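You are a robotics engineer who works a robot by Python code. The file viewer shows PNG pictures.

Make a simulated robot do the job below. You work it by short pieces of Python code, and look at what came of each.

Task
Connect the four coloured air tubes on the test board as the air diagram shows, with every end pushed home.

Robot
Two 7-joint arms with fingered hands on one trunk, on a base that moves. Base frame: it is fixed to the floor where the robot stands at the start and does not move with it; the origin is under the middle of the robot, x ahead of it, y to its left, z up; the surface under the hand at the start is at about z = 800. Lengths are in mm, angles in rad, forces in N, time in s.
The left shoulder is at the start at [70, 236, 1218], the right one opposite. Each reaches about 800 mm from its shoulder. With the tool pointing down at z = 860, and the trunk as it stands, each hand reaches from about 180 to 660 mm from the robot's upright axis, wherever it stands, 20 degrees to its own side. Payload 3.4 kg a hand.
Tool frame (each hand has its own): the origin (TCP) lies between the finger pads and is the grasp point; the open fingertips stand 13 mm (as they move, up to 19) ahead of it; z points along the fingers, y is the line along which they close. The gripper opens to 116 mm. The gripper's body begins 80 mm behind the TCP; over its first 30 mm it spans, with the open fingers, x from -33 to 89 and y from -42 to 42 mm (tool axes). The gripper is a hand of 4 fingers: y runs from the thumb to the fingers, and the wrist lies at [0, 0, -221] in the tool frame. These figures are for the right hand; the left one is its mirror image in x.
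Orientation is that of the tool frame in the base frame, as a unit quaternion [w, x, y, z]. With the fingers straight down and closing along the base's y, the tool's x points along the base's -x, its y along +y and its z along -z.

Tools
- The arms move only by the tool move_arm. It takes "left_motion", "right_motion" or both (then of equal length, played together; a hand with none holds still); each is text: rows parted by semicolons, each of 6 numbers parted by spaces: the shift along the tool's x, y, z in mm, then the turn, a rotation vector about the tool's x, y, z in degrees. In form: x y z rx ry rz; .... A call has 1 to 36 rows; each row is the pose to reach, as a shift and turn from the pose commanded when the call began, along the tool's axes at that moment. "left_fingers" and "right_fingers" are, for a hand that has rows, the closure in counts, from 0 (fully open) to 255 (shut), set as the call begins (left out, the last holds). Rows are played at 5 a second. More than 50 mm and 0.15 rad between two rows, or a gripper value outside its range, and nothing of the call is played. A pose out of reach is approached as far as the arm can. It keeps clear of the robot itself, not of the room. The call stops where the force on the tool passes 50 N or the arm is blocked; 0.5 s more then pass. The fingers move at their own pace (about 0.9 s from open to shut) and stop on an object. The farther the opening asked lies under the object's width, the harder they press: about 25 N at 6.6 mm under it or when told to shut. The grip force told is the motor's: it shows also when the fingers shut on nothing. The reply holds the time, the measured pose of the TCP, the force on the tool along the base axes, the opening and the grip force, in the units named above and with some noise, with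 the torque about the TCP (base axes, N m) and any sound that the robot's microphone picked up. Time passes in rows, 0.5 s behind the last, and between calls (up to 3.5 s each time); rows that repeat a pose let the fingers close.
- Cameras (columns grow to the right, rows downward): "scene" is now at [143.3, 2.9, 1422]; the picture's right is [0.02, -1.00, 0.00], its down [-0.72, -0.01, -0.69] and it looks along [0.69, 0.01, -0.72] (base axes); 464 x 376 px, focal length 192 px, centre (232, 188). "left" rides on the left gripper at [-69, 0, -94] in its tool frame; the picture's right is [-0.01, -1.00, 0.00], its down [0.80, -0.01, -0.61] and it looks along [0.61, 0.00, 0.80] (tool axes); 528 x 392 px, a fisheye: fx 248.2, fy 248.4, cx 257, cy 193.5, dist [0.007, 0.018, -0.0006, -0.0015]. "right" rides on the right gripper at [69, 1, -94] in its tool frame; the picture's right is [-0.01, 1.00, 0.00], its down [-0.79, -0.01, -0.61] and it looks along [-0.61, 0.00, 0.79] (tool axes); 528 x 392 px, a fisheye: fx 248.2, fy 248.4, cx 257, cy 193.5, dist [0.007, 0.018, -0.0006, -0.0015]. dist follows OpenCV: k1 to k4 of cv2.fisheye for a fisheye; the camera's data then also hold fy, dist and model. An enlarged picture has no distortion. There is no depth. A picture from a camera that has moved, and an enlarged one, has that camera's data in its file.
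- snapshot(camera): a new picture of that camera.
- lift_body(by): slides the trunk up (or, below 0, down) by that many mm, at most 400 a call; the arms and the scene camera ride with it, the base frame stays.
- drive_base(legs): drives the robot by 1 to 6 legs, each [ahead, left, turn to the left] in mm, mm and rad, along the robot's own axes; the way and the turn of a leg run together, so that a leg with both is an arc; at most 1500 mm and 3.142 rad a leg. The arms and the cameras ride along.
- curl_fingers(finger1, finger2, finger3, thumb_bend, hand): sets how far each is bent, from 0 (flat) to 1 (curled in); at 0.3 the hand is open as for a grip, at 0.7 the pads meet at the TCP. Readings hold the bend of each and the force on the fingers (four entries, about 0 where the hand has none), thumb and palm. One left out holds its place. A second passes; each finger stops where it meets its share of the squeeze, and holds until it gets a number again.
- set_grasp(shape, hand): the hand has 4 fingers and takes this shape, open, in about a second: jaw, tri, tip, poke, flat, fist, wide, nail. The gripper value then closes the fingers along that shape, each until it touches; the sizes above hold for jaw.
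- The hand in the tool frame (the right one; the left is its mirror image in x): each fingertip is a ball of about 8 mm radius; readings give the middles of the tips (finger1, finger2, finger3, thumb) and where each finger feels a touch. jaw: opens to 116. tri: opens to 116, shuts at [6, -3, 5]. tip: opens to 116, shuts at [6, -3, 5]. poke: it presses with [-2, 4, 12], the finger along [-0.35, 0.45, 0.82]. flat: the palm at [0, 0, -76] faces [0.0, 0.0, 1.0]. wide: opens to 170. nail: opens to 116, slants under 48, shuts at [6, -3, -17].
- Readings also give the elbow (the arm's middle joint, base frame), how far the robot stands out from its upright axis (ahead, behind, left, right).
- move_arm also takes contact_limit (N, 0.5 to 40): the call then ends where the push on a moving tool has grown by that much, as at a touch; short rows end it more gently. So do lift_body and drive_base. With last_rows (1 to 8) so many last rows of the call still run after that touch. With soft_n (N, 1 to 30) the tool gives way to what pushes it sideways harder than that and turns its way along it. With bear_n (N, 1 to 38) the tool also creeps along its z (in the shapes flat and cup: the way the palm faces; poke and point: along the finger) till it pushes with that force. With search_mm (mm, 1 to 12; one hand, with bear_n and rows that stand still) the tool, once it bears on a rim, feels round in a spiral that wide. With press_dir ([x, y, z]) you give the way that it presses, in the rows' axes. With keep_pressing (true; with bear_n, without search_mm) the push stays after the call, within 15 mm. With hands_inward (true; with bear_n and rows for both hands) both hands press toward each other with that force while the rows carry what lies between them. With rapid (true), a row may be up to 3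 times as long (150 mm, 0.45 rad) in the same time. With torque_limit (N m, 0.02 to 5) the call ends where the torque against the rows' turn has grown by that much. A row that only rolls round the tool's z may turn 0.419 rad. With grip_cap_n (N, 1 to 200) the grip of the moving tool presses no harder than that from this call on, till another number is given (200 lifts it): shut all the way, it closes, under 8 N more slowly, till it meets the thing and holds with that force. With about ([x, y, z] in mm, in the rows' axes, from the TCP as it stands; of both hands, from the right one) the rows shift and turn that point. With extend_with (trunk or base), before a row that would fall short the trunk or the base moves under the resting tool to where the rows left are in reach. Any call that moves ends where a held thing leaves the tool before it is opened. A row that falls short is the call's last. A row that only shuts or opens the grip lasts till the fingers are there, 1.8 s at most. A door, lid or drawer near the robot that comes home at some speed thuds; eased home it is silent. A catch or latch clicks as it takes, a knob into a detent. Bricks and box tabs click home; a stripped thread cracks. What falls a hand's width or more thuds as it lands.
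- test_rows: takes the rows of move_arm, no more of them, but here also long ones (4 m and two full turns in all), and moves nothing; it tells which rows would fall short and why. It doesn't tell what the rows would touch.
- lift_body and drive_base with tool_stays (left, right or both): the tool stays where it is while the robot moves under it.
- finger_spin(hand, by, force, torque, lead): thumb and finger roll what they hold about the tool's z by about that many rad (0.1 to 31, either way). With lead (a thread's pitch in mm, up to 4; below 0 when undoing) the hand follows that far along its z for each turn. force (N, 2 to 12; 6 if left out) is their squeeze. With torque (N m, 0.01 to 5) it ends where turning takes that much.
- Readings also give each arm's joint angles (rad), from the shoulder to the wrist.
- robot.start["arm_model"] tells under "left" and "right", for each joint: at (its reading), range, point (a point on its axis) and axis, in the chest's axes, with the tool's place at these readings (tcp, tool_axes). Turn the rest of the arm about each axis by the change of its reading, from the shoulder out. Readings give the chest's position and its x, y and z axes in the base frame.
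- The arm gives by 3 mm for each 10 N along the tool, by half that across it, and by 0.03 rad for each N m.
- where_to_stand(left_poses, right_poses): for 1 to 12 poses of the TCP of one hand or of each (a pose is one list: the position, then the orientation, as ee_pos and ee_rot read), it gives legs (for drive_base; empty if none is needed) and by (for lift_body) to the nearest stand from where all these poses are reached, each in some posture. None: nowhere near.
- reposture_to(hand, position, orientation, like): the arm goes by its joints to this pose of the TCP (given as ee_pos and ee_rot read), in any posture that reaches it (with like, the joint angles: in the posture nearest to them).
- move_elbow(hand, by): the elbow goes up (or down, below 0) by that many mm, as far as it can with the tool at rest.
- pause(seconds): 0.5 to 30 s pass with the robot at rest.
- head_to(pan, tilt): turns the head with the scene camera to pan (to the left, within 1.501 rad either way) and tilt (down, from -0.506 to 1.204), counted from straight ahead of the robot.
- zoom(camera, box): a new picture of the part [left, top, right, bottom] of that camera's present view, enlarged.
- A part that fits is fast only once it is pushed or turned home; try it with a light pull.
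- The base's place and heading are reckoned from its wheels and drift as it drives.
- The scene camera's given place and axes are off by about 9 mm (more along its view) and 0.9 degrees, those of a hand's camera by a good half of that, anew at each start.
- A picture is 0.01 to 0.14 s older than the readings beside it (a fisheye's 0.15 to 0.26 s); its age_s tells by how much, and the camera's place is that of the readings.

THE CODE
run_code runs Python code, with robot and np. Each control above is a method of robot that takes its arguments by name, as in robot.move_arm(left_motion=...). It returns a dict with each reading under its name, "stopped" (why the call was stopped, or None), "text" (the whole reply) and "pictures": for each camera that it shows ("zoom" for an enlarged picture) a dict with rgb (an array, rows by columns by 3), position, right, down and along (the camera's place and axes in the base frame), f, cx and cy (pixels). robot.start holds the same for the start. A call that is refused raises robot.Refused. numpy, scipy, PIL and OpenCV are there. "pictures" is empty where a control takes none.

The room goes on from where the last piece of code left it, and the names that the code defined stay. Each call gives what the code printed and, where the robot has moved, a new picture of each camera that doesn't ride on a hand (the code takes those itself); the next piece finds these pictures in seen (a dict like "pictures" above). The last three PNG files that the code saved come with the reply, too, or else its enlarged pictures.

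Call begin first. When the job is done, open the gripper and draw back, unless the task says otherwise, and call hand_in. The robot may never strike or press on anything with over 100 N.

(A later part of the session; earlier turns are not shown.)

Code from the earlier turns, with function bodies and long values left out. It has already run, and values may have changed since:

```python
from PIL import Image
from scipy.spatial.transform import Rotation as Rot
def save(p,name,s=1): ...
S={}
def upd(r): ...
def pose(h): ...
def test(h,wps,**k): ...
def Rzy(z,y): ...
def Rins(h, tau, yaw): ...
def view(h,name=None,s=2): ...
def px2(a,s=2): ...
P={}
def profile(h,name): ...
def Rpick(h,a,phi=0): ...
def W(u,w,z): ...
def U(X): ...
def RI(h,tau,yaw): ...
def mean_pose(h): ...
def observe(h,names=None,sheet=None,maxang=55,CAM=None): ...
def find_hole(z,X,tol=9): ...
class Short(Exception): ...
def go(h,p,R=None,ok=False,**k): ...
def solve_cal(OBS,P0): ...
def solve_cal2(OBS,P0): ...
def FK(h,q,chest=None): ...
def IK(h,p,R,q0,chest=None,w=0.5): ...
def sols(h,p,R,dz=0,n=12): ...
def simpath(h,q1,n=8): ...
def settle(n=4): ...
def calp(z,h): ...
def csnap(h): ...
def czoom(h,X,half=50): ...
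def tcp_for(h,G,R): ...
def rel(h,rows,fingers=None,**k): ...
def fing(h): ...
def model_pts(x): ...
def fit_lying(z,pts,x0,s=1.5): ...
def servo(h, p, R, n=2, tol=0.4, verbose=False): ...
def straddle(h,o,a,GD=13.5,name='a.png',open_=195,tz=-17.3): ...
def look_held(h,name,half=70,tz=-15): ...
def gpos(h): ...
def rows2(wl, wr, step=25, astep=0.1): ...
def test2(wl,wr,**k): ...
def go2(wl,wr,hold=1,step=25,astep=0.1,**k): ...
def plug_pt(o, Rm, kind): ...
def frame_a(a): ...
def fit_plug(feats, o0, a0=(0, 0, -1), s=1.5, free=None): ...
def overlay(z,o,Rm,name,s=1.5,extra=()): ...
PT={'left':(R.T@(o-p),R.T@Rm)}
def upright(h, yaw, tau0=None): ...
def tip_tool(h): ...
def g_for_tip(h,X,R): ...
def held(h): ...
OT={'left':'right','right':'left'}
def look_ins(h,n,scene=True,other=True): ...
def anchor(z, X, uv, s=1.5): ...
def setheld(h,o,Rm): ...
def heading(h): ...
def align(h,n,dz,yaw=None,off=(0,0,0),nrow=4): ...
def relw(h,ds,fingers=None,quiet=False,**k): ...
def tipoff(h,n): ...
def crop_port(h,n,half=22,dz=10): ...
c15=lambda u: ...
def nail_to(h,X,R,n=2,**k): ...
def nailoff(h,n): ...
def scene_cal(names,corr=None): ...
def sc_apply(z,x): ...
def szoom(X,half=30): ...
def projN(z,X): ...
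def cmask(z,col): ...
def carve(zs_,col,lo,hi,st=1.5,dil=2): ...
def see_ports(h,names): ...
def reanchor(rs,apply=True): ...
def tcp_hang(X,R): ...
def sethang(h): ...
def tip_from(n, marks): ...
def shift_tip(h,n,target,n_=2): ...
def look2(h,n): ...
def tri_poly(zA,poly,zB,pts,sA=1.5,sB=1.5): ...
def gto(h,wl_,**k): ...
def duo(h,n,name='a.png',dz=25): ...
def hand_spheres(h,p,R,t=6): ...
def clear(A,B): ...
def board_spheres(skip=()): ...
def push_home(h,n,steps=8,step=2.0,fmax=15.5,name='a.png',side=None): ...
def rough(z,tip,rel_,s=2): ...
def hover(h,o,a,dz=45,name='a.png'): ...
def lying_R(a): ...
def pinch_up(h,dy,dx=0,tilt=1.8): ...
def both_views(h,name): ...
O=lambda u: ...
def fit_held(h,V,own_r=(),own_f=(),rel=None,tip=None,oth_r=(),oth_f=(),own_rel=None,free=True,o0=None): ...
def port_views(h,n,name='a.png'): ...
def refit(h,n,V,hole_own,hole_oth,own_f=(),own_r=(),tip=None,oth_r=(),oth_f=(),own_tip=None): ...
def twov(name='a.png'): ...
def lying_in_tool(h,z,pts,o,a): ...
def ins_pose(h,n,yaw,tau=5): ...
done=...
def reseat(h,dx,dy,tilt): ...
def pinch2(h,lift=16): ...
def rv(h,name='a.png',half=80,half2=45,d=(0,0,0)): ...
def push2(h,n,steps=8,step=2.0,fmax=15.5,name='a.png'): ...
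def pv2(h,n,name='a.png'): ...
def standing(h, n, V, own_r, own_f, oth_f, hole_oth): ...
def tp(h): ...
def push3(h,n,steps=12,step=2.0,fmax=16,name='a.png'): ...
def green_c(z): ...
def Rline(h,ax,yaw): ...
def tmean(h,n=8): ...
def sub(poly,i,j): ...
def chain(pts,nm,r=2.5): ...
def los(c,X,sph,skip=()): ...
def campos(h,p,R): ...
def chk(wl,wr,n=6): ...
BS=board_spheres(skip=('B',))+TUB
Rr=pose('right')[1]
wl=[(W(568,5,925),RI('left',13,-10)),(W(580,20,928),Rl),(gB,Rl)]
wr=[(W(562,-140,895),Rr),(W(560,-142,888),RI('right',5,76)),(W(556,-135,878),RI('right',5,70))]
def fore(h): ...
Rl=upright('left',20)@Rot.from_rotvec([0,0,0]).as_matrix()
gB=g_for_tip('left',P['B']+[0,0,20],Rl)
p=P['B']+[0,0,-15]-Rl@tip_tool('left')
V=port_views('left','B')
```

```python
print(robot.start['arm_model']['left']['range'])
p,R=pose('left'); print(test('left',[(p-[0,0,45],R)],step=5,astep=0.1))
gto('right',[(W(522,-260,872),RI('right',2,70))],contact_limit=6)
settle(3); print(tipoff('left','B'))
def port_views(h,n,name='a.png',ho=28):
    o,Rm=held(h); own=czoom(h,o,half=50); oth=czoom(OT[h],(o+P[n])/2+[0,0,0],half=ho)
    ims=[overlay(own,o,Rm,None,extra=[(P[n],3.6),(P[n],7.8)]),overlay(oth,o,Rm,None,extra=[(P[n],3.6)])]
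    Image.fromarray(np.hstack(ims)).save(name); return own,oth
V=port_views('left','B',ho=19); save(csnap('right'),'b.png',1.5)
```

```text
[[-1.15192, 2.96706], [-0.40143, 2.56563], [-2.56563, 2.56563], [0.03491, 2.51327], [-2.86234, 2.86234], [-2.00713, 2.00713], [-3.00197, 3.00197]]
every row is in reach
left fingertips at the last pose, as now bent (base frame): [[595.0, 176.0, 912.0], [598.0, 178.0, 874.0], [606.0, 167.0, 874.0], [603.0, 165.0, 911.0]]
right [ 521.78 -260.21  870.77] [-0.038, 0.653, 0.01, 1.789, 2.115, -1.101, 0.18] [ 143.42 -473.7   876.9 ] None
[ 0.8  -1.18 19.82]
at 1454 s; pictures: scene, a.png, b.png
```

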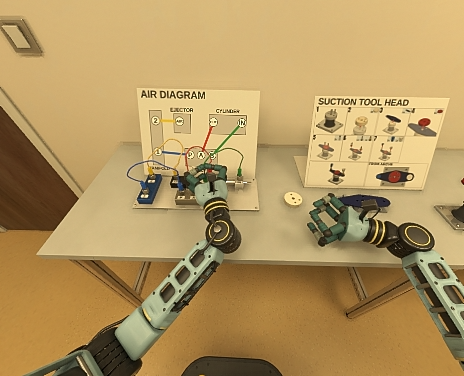

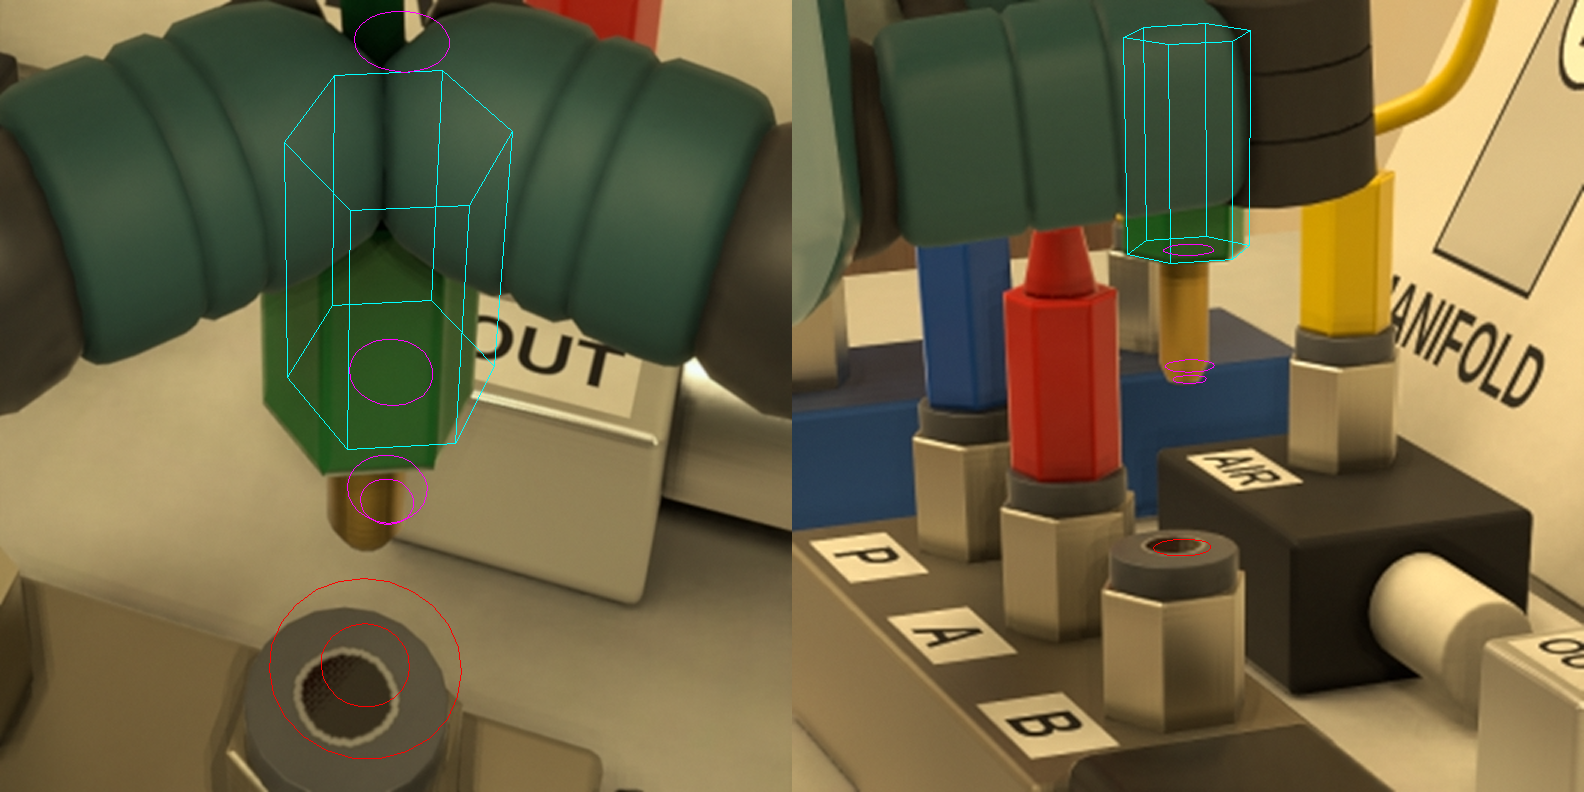

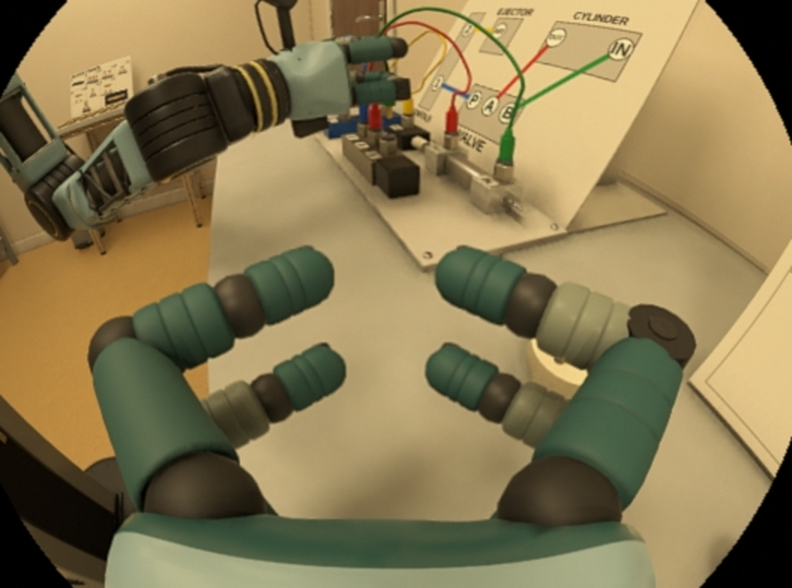

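```python
refit('left','B',V,(346,697),(1176,545),own_f=[(263,401),(324,474),(433,468)],tip=(1184,379),oth_f=[(1125,255),(1168,264),(1230,261)],own_tip=(367,528))
t=tipoff('left','B'); lat=W(-t[0],-t[1],0); dz=t[2]-4.5
r=relw('left',[lat*min(1,i/3)+[0,0,-dz*i/8] for i in range(1,9)]+[lat+[0,0,-dz]],contact_limit=3)
settle(4); print(r['stopped'],tipoff('left','B'),S['left_Fm']); fore('left')
V=port_views('left','B',ho=19)
```

```text
anchor shift [ 2.52 -0.26  1.28]
anchor shift [ 0.71 -0.15 -0.23]
fit res [1.3 0.7 1.5 2.1 1.5 1.2 2.5 1.3] view off [0. 0. 0.] tip [634.73  38.1  876.38] axis [-0.02 -0.   -1.  ] tilt 1.3
tip-port [ 1.5  -0.85 19.44] before [ 0.8  -1.18 19.82]
in tool [ 47.02  -1.39 -11.55] [ 0.99 -0.01 -0.13]
None [ 0.36 -0.31  4.83] [-0.17  0.08 -0.08]
wrist [432.93 -33.15 899.14] elbow [203.66 160.6  835.9 ] forearm at u=400 [400.    -5.32 890.06]
at 1458 s; pictures: scene, b.png, a.png
```

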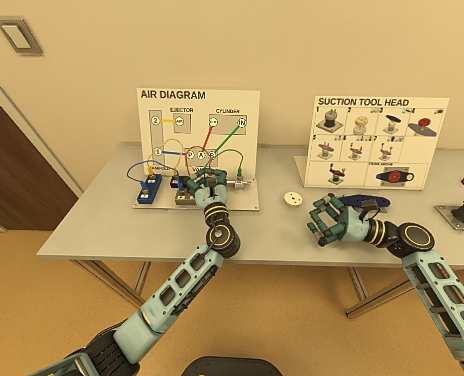

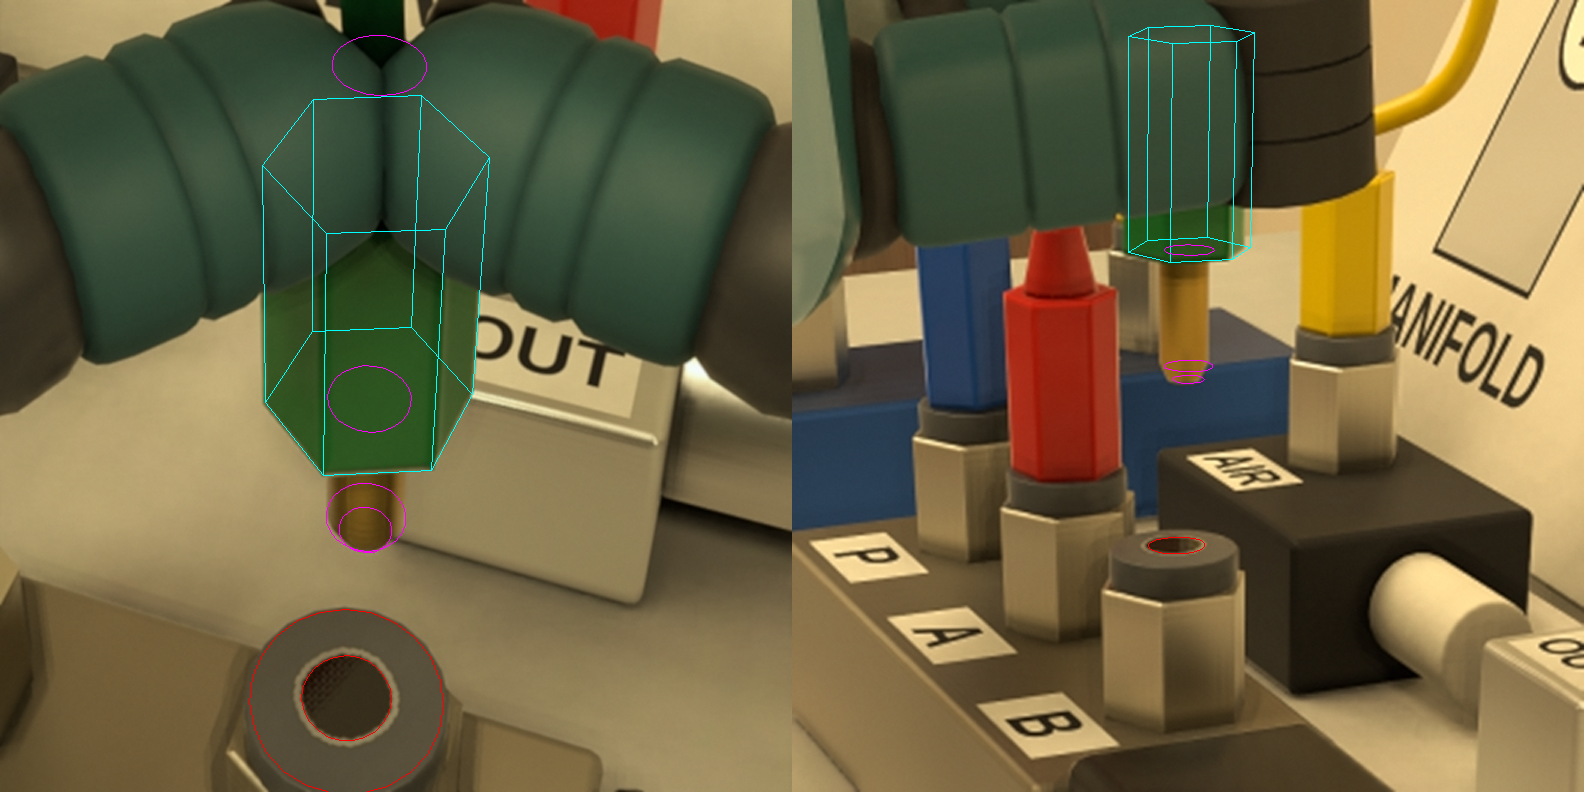

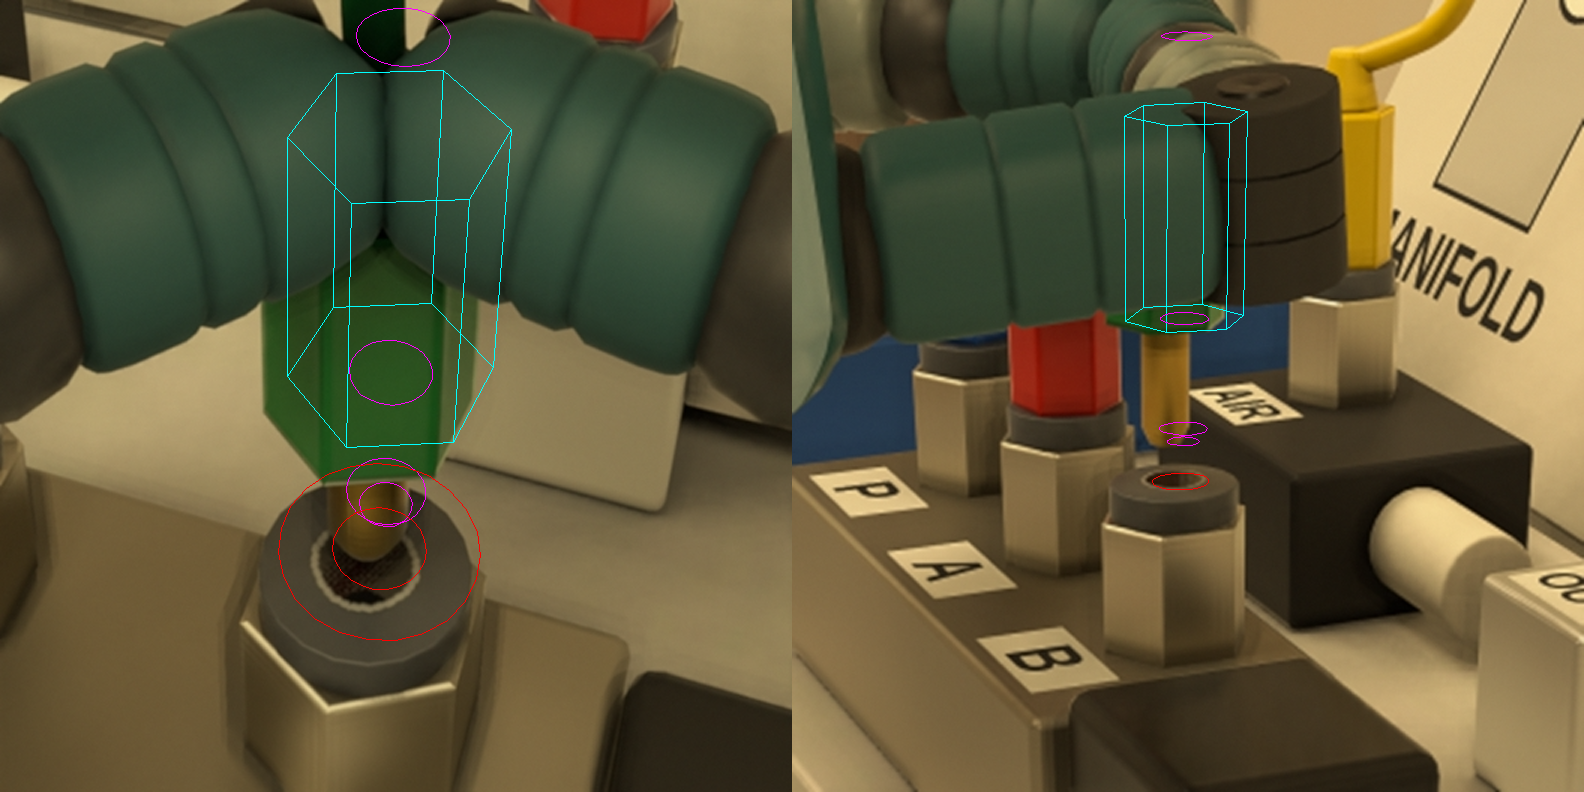

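```python
refit('left','B',V,(365,568),(1175,480),own_f=[(264,411),(325,485),(435,480)],tip=(1165,443),oth_f=[(1106,323),(1149,334),(1211,330)],own_tip=(368,538))
```

```text
anchor shift [ 1.57 -0.31  0.87]
anchor shift [ 0.62 -0.11 -0.11]
fit res [1.3 0.4 1.  2.2 1.  0.4 2.2 0.9] view off [0. 0. 0.] tip [632.27  38.59 861.76] axis [-0.02 -0.   -1.  ] tilt 1.1
tip-port [-0.96 -0.36  4.82] before [ 0.36 -0.31  4.83]
in tool [ 46.89  -0.98 -12.84] [ 0.99 -0.01 -0.13]
at 1458 s; pictures: b.png
```

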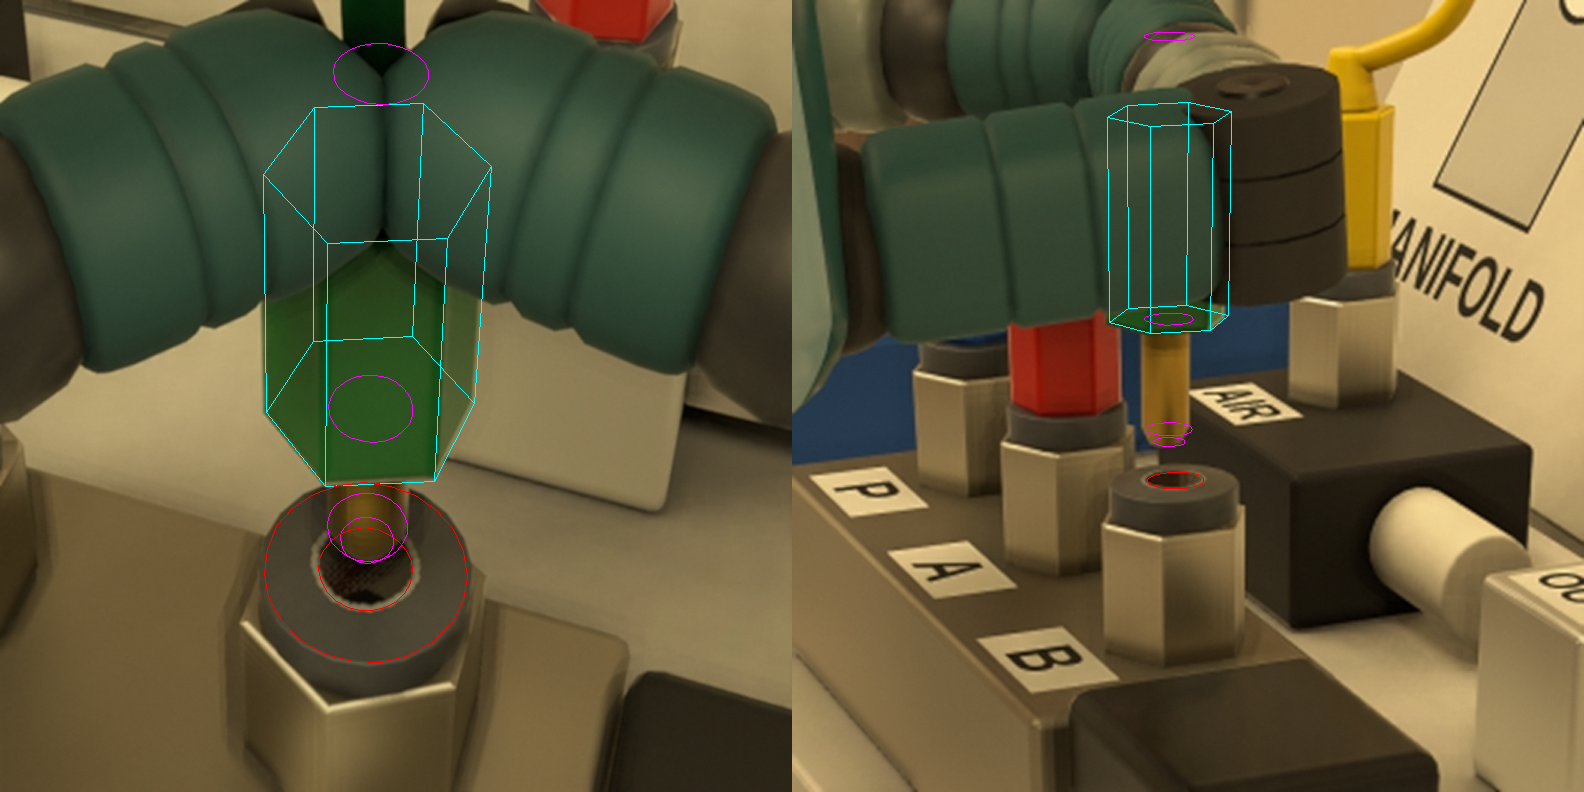

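```python
lat=W(1.1,0.36,0)
r=relw('left',[lat*0.7+[0,0,-0.7]]+[lat+[0,0,-d] for d in (1.5,2.5,3.5,4.5,5.5,6.5,7.5,8.5,8.5)],contact_limit=3)
settle(3); print(r['stopped'],tipoff('left','B'),U(S['left_Fm'])); tmean('left',2)
V=port_views('left','B',ho=19)
```

```text
None [-0.72  0.62 -2.78] [ 0.28 -0.24  1.03]
left touch [[21.8, 3.2, -11.0], [22.2, -3.2, -11.3]] tips [[19.4, 6.0, -18.3], [19.3, -7.2, -18.4]] [0.0, 12.8, 14.2, 0.0]
at 1463 s; pictures: scene, a.png
```

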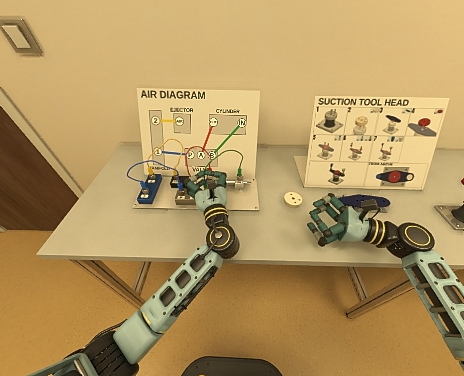

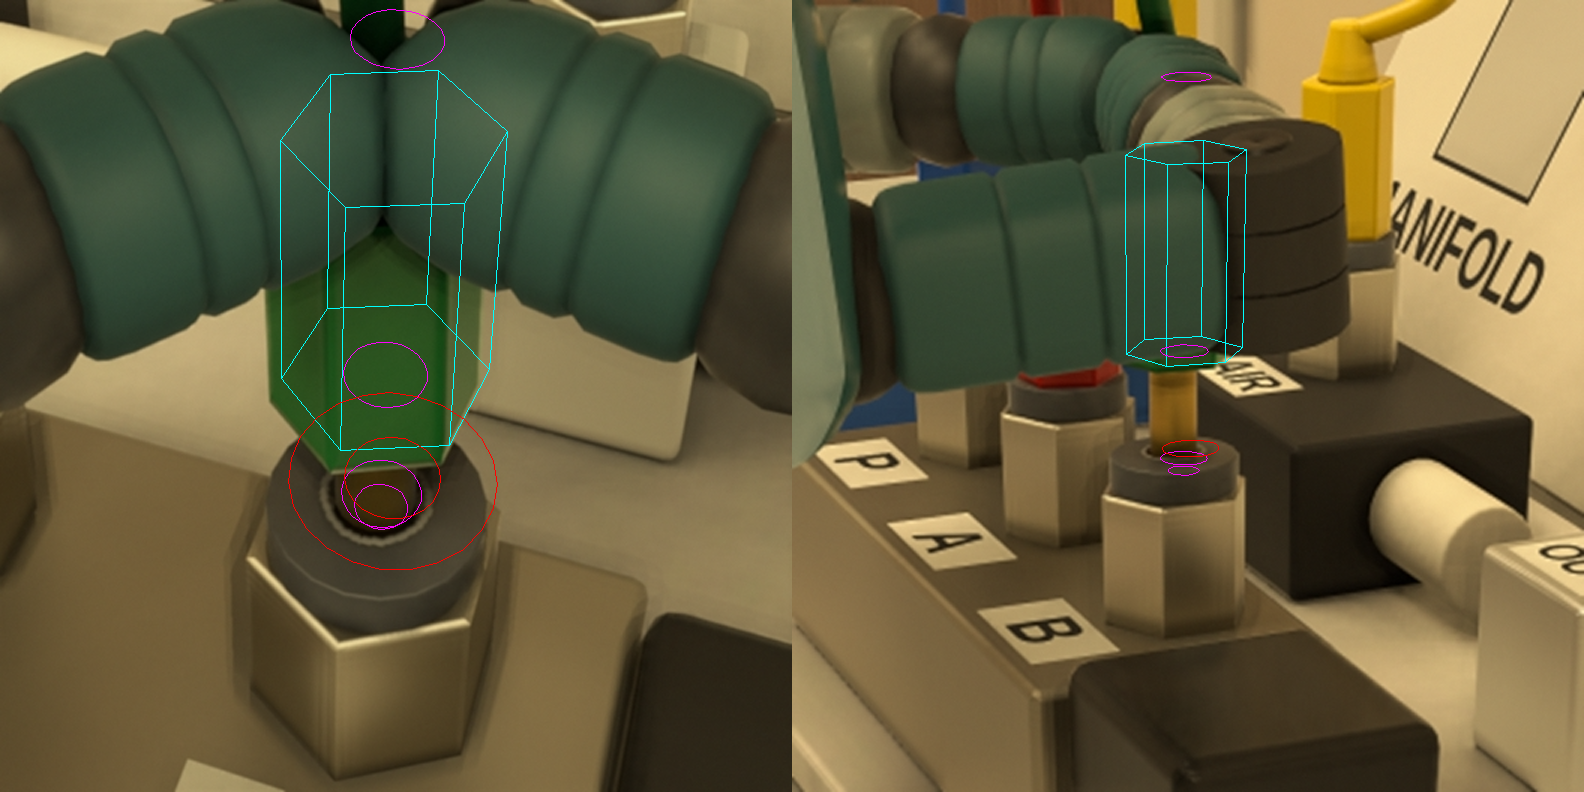

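```python
lat=W(0.7,0.1,0)
relw('left',[lat*0.5,lat,lat])
sn=push3('left','B'); print('snap',sn); fore('left')
```

```text
[-0.13  0.91 -4.17] [0.19 0.37 3.  ] [13.3, 14.0] [[22.4, 3.0, -11.2], [21.5, -3.2, -11.0]]
[ 1.87  0.71 -5.67] [-0.3  -0.86  3.3 ] [13.0, 13.5] [[21.4, 3.1, -11.1], [22.2, -3.0, -10.6]]
[ 0.62  0.04 -7.6 ] [-0.92 -1.33  6.2 ] [13.8, 13.4] [[21.9, 3.3, -11.1], [22.1, -2.8, -10.7]]
[ 0.24  0.54 -7.88] [0.13 0.59 7.8 ] [14.4, 13.9] [[21.8, 3.2, -11.7], [22.2, -2.4, -10.9]]
[  0.25   0.62 -10.4 ] [-0.36 -0.23  9.1 ] [14.2, 15.7] [[21.3, 1.8, -11.9], [22.9, -3.5, -11.7]]
  >> heard: snap
[ -0.61   0.22 -11.59] [-0.88  0.2   8.1 ] [14.3, 14.5] [[22.0, 3.1, -12.4], [21.8, -2.5, -11.6]]
[ -1.34   0.95 -14.21] [-0.42  0.4   9.9 ] [14.9, 14.2] [[22.0, 2.8, -11.6], [21.7, -2.5, -11.7]]
[ -1.45   0.46 -14.41] [-0.59  0.13 14.7 ] [15.9, 15.1] [[21.9, 3.3, -12.3], [22.3, -2.8, -11.7]]
[ -1.16   0.73 -15.2 ] [-1.68 -0.65 16.9 ] [16.1, 16.2] [[22.2, 3.0, -12.2], [22.3, -2.4, -12.6]]
snap True
wrist [432.32 -31.18 878.62] elbow [202.13 164.74 835.1 ] forearm at u=400 [400.    -3.68 872.51]
at 1471 s; pictures: scene, a.png
```

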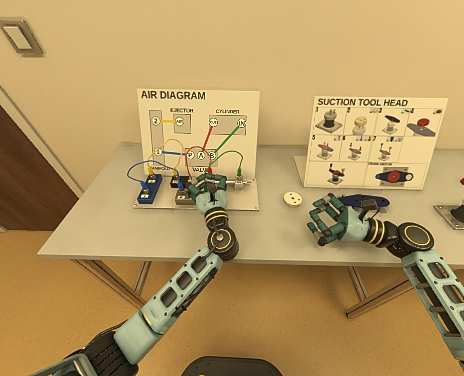

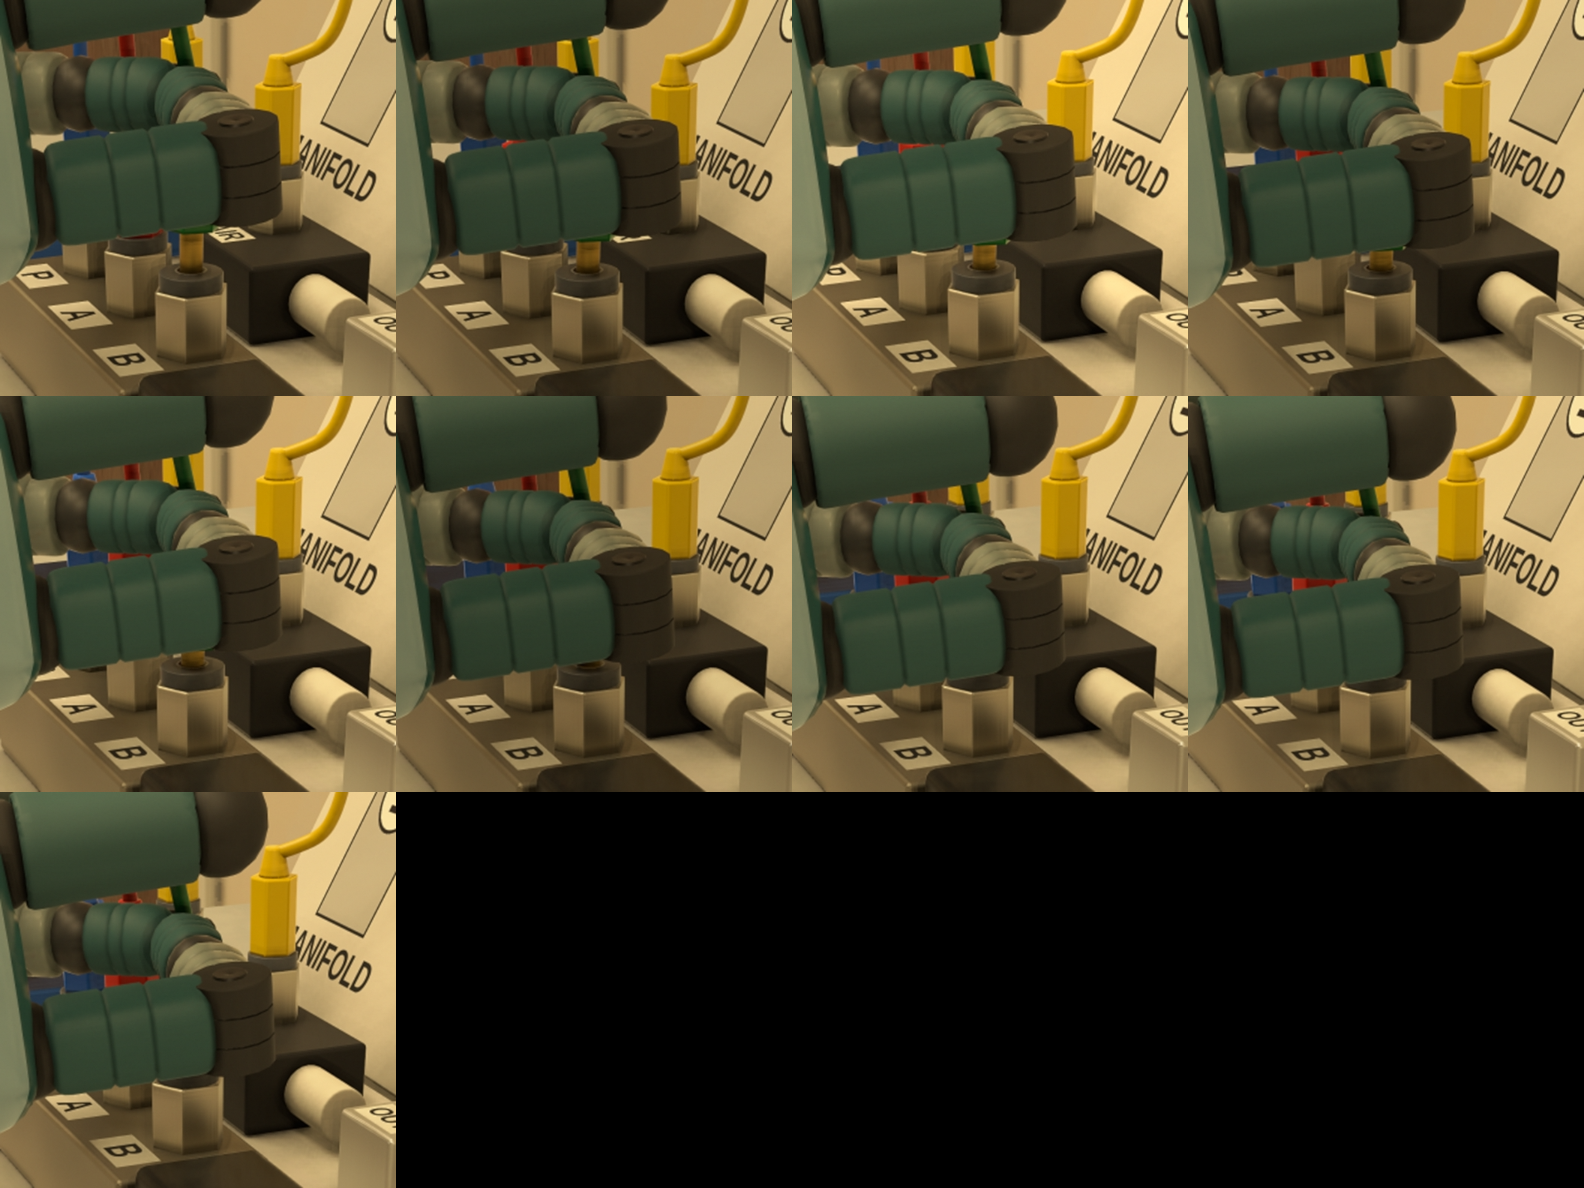

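```python
r=relw('left',[[0,0,-0.7],[0,0,-1.4],[0,0,-1.4]]); print(tipoff('left','B'),U(np.array(r['left_contact_force'])))
done.add('B')
for i in range(8):
    r=relw('left',[[0,0,0.8],[0,0,1.6],[0,0,1.6]]); F=U(np.array(r['left_contact_force'])); print(F)
    if F[2]<1.5: break
rel('left',[[0]*6]*5,fingers=205)
dv=W(-np.cos(np.radians(20)),-np.sin(np.radians(20)),0.15)
r=relw('left',[dv*5*i for i in range(1,17)],contact_limit=3); print(r['stopped'],U(gpos('left'))); fore('left')
Image.fromarray(np.hstack([csnap('left')['rgb'],csnap('right')['rgb']]).astype(np.uint8)).resize((1584,588),Image.BICUBIC).save('b.png')
Image.fromarray(np.hstack([czoom('left',P['B']+[0,0,12],half=40)['rgb'],czoom('right',P['B']+[0,0,12],half=22)['rgb']]).astype(np.uint8)).resize((1584,792),Image.BICUBIC).save('a.png')
```

```text
[ -1.54   0.5  -15.73] [ 0.47 -0.21 21.9 ]
[-2.15 -0.44 19.7 ]
[-2.48 -1.9  13.1 ]
[-3.19 -0.51 10.4 ]
[-3.41 -0.56  5.9 ]
[-2.01 -1.19  1.4 ]
left t 1477.4 stop None p [615.  182.4 905.2] z [0.84 0.53 0.11] y [-0.54  0.84  0.01] F [0.1, -0.5, -0.1] w 22.6 gf 0.0
None [551.27   9.27 895.55]
wrist [358.99 -59.91 891.53] elbow [160.78 160.95 824.9 ] forearm at u=400 [ 400.   -105.6   905.32]
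at 1481 s; pictures: scene, b.png, a.png
```

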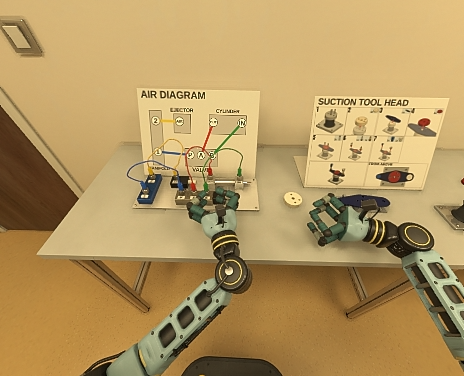

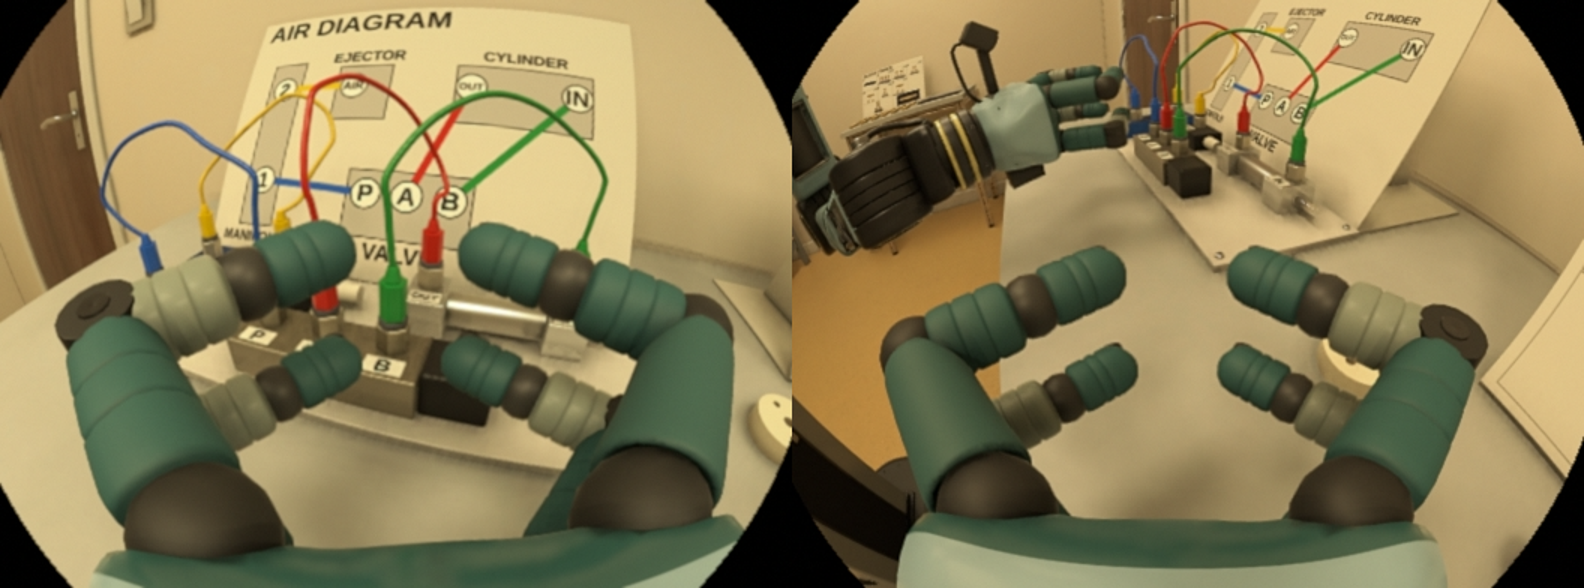

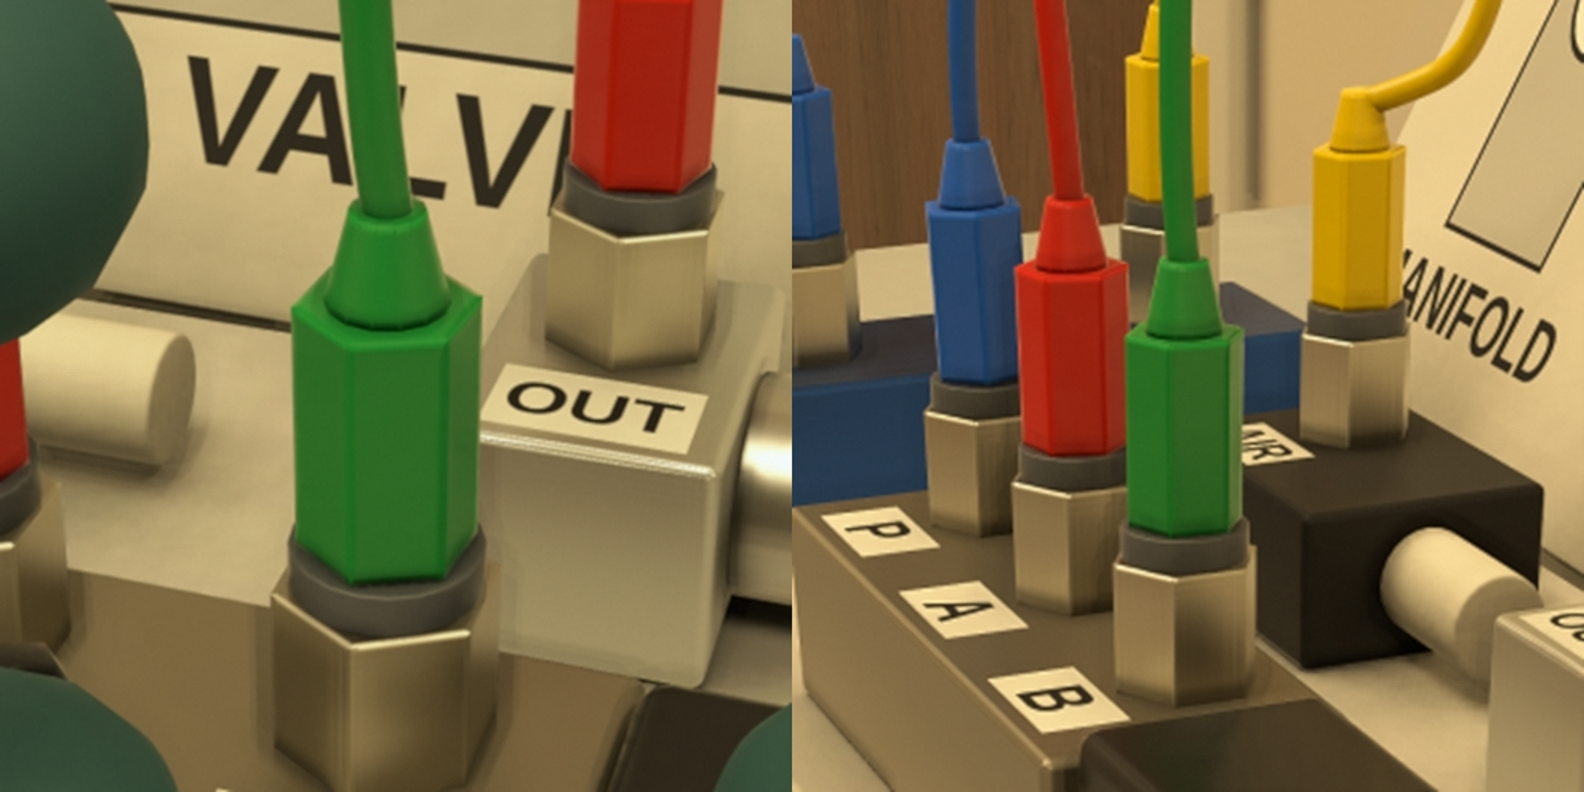

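```python
print({n:U(P[n]).round(0).tolist() for n in P})
gto('left',[(W(510,20,915),RI('left',0,5)),(W(500,200,930),RI('left',5,-10))],contact_limit=6)
rel('left',[[0]*6]*5,fingers=120)
Xy=(P['AIR']+P['2'])/2+[0,0,70]
Ya=czoom('left',Xy,half=85); Yb=czoom('right',Xy,half=45); Yc=szoom(Xy,40)
Image.fromarray(np.hstack([Ya['rgb'],Yb['rgb']]).astype(np.uint8)).resize((1584,792),Image.BICUBIC).save('a.png'); save(Yc,'b.png',1.5)
```

```text
{'1': [637.0, 239.0, 854.0], '2': [707.0, 239.0, 854.0], 'AIR': [707.0, 154.0, 853.0], 'OUT': [708.0, 34.0, 857.0], 'IN': [709.0, -66.0, 856.0], 'P': [633.0, 119.0, 857.0], 'A': [633.0, 79.0, 857.0], 'B': [633.0, 39.0, 857.0], 'sFL': [585.0, 253.0, 817.0], 'sFR': [590.0, -138.0, 814.0], 'sBR': [725.0, -139.0, 811.0], 'redR': [478.0, -30.0, 819.0]}
left hand would fall short: row 7, 8, 9 (row 7: joint 4 at its end (1 is at the shoulder); short by 21.0 mm and 0.035 rad; the last pose is in reach with the trunk moved by 50.0 mm; with extend_with the robot looks for a place from which the rows are in reach)
left fingertips at the last pose, as now bent (base frame): [[446.0, 326.0, 969.0], [443.0, 326.0, 931.0], [445.0, 287.0, 931.0], [448.0, 287.0, 969.0]]
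Traceback (most recent call last):
  File "code300", line 2, in <module>
    gto('left',[(W(510,20,915),RI('left',0,5)),(W(500,200,930),RI('left',5,-10))],contact_limit=6)
    ~~~^^^^^^^^^^^^^^^^^^^^^^^^^^^^^^^^^^^^^^^^^^^^^^^^^^^^^^^^^^^^^^^^^^^^^^^^^^^^^^^^^^^^^^^^^^^
  File "code81", line 6, in gto
    if 'fall short' in t: print(t); raise Short()
                                    ^^^^^^^^^^^^^
Short
at 1481 s; pictures: scene
```

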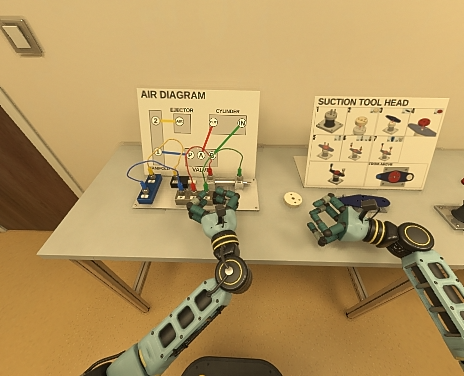

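```python
gto('left',[(W(530,20,915),RI('left',0,0)),(W(535,110,920),RI('left',3,-8)),(W(540,190,915),RI('left',5,-15))],contact_limit=6)
rel('left',[[0]*6]*5,fingers=150)
Xy=(P['AIR']+P['2'])/2+[0,0,70]
Ya=czoom('left',Xy,half=85); Yb=czoom('right',Xy,half=45); Yc=szoom(Xy,40)
Image.fromarray(np.hstack([Ya['rgb'],Yb['rgb']]).astype(np.uint8)).resize((1584,792),Image.BICUBIC).save('a.png'); save(Yc,'b.png',1.5)
```

```text
left [539.52 189.12 912.68] [-0.449, 0.927, 0.056, 2.358, -0.183, -0.368, 2.594] [ 76.44 384.51 935.6 ] None
left t 1491.3 stop None p [503.7 302.5 930.1] z [ 1.   -0.04 -0.09] y [0.04 1.   0.  ] F [0.3, 0.2, 0.3] w 47.6 gf 0.1
at 1491 s; pictures: scene, a.png, b.png
```

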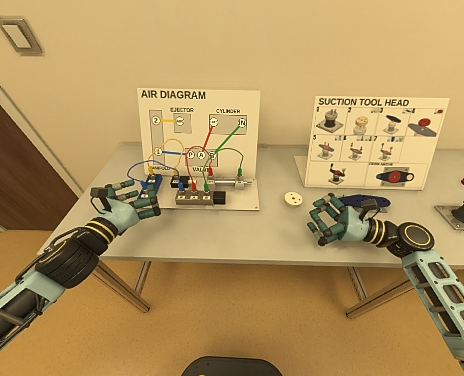

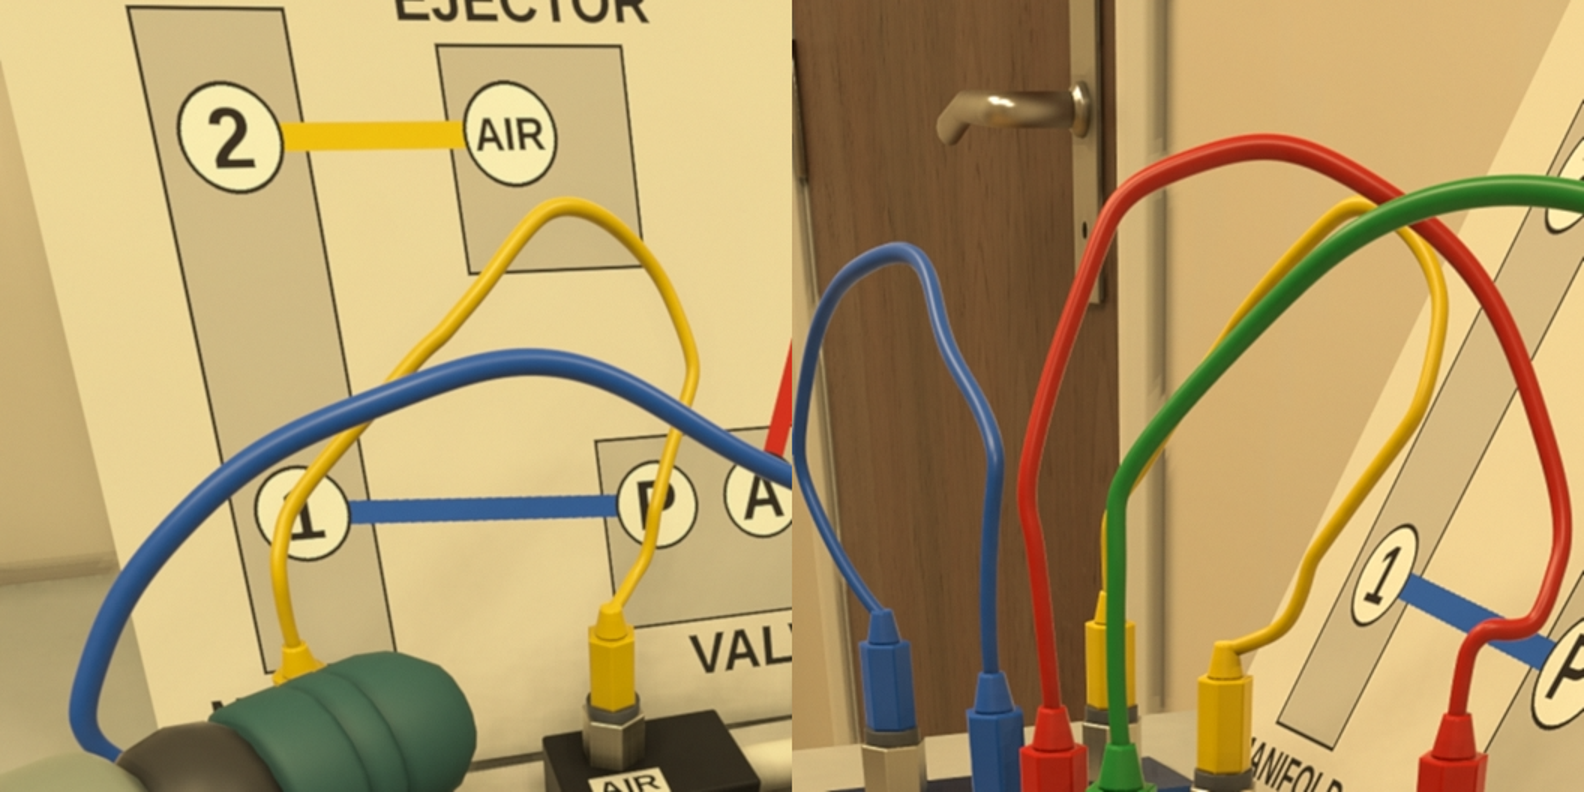

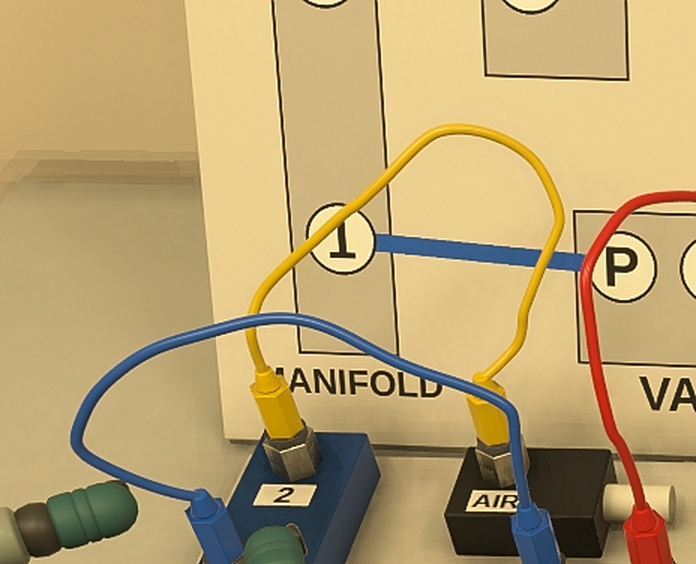

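```python
gto('left',[(W(535,150,880),RI('left',2,-12))],contact_limit=5)
rel('left',[[0]*6]*5,fingers=0)
from PIL import ImageDraw
def tile(h,n,half):
    z=czoom(h,P[n]+[0,0,2],half=half); im=Image.fromarray(np.asarray(z['rgb']).astype(np.uint8)).resize((396,396),Image.BICUBIC); ImageDraw.Draw(im).text((5,5),n+' '+h,fill=(255,0,255)); return np.asarray(im)
T1=[tile('left',n,hf) for n,hf in(('1',40),('2',30),('AIR',30),('P',40))]+[tile('right',n,hf) for n,hf in(('A',20),('B',20),('OUT',20),('IN',24))]
Image.fromarray(np.vstack([np.hstack(T1[:4]),np.hstack(T1[4:])])).save('a.png')
save(csnap('left'),'b.png',1.5)
```

```text
left [534.89 151.24 881.5 ] [-0.393, 0.625, -0.124, 2.314, -0.421, -0.353, 2.491] [ 61.28 322.83 877.2 ] None
left t 1495.6 stop None p [506.5 265.2 900.2] z [ 1.    0.01 -0.04] y [-0.01  1.    0.  ] F [-0.4, -0.3, 0.6] w 116.1 gf 0.1
at 1496 s; pictures: scene, a.png, b.png
```

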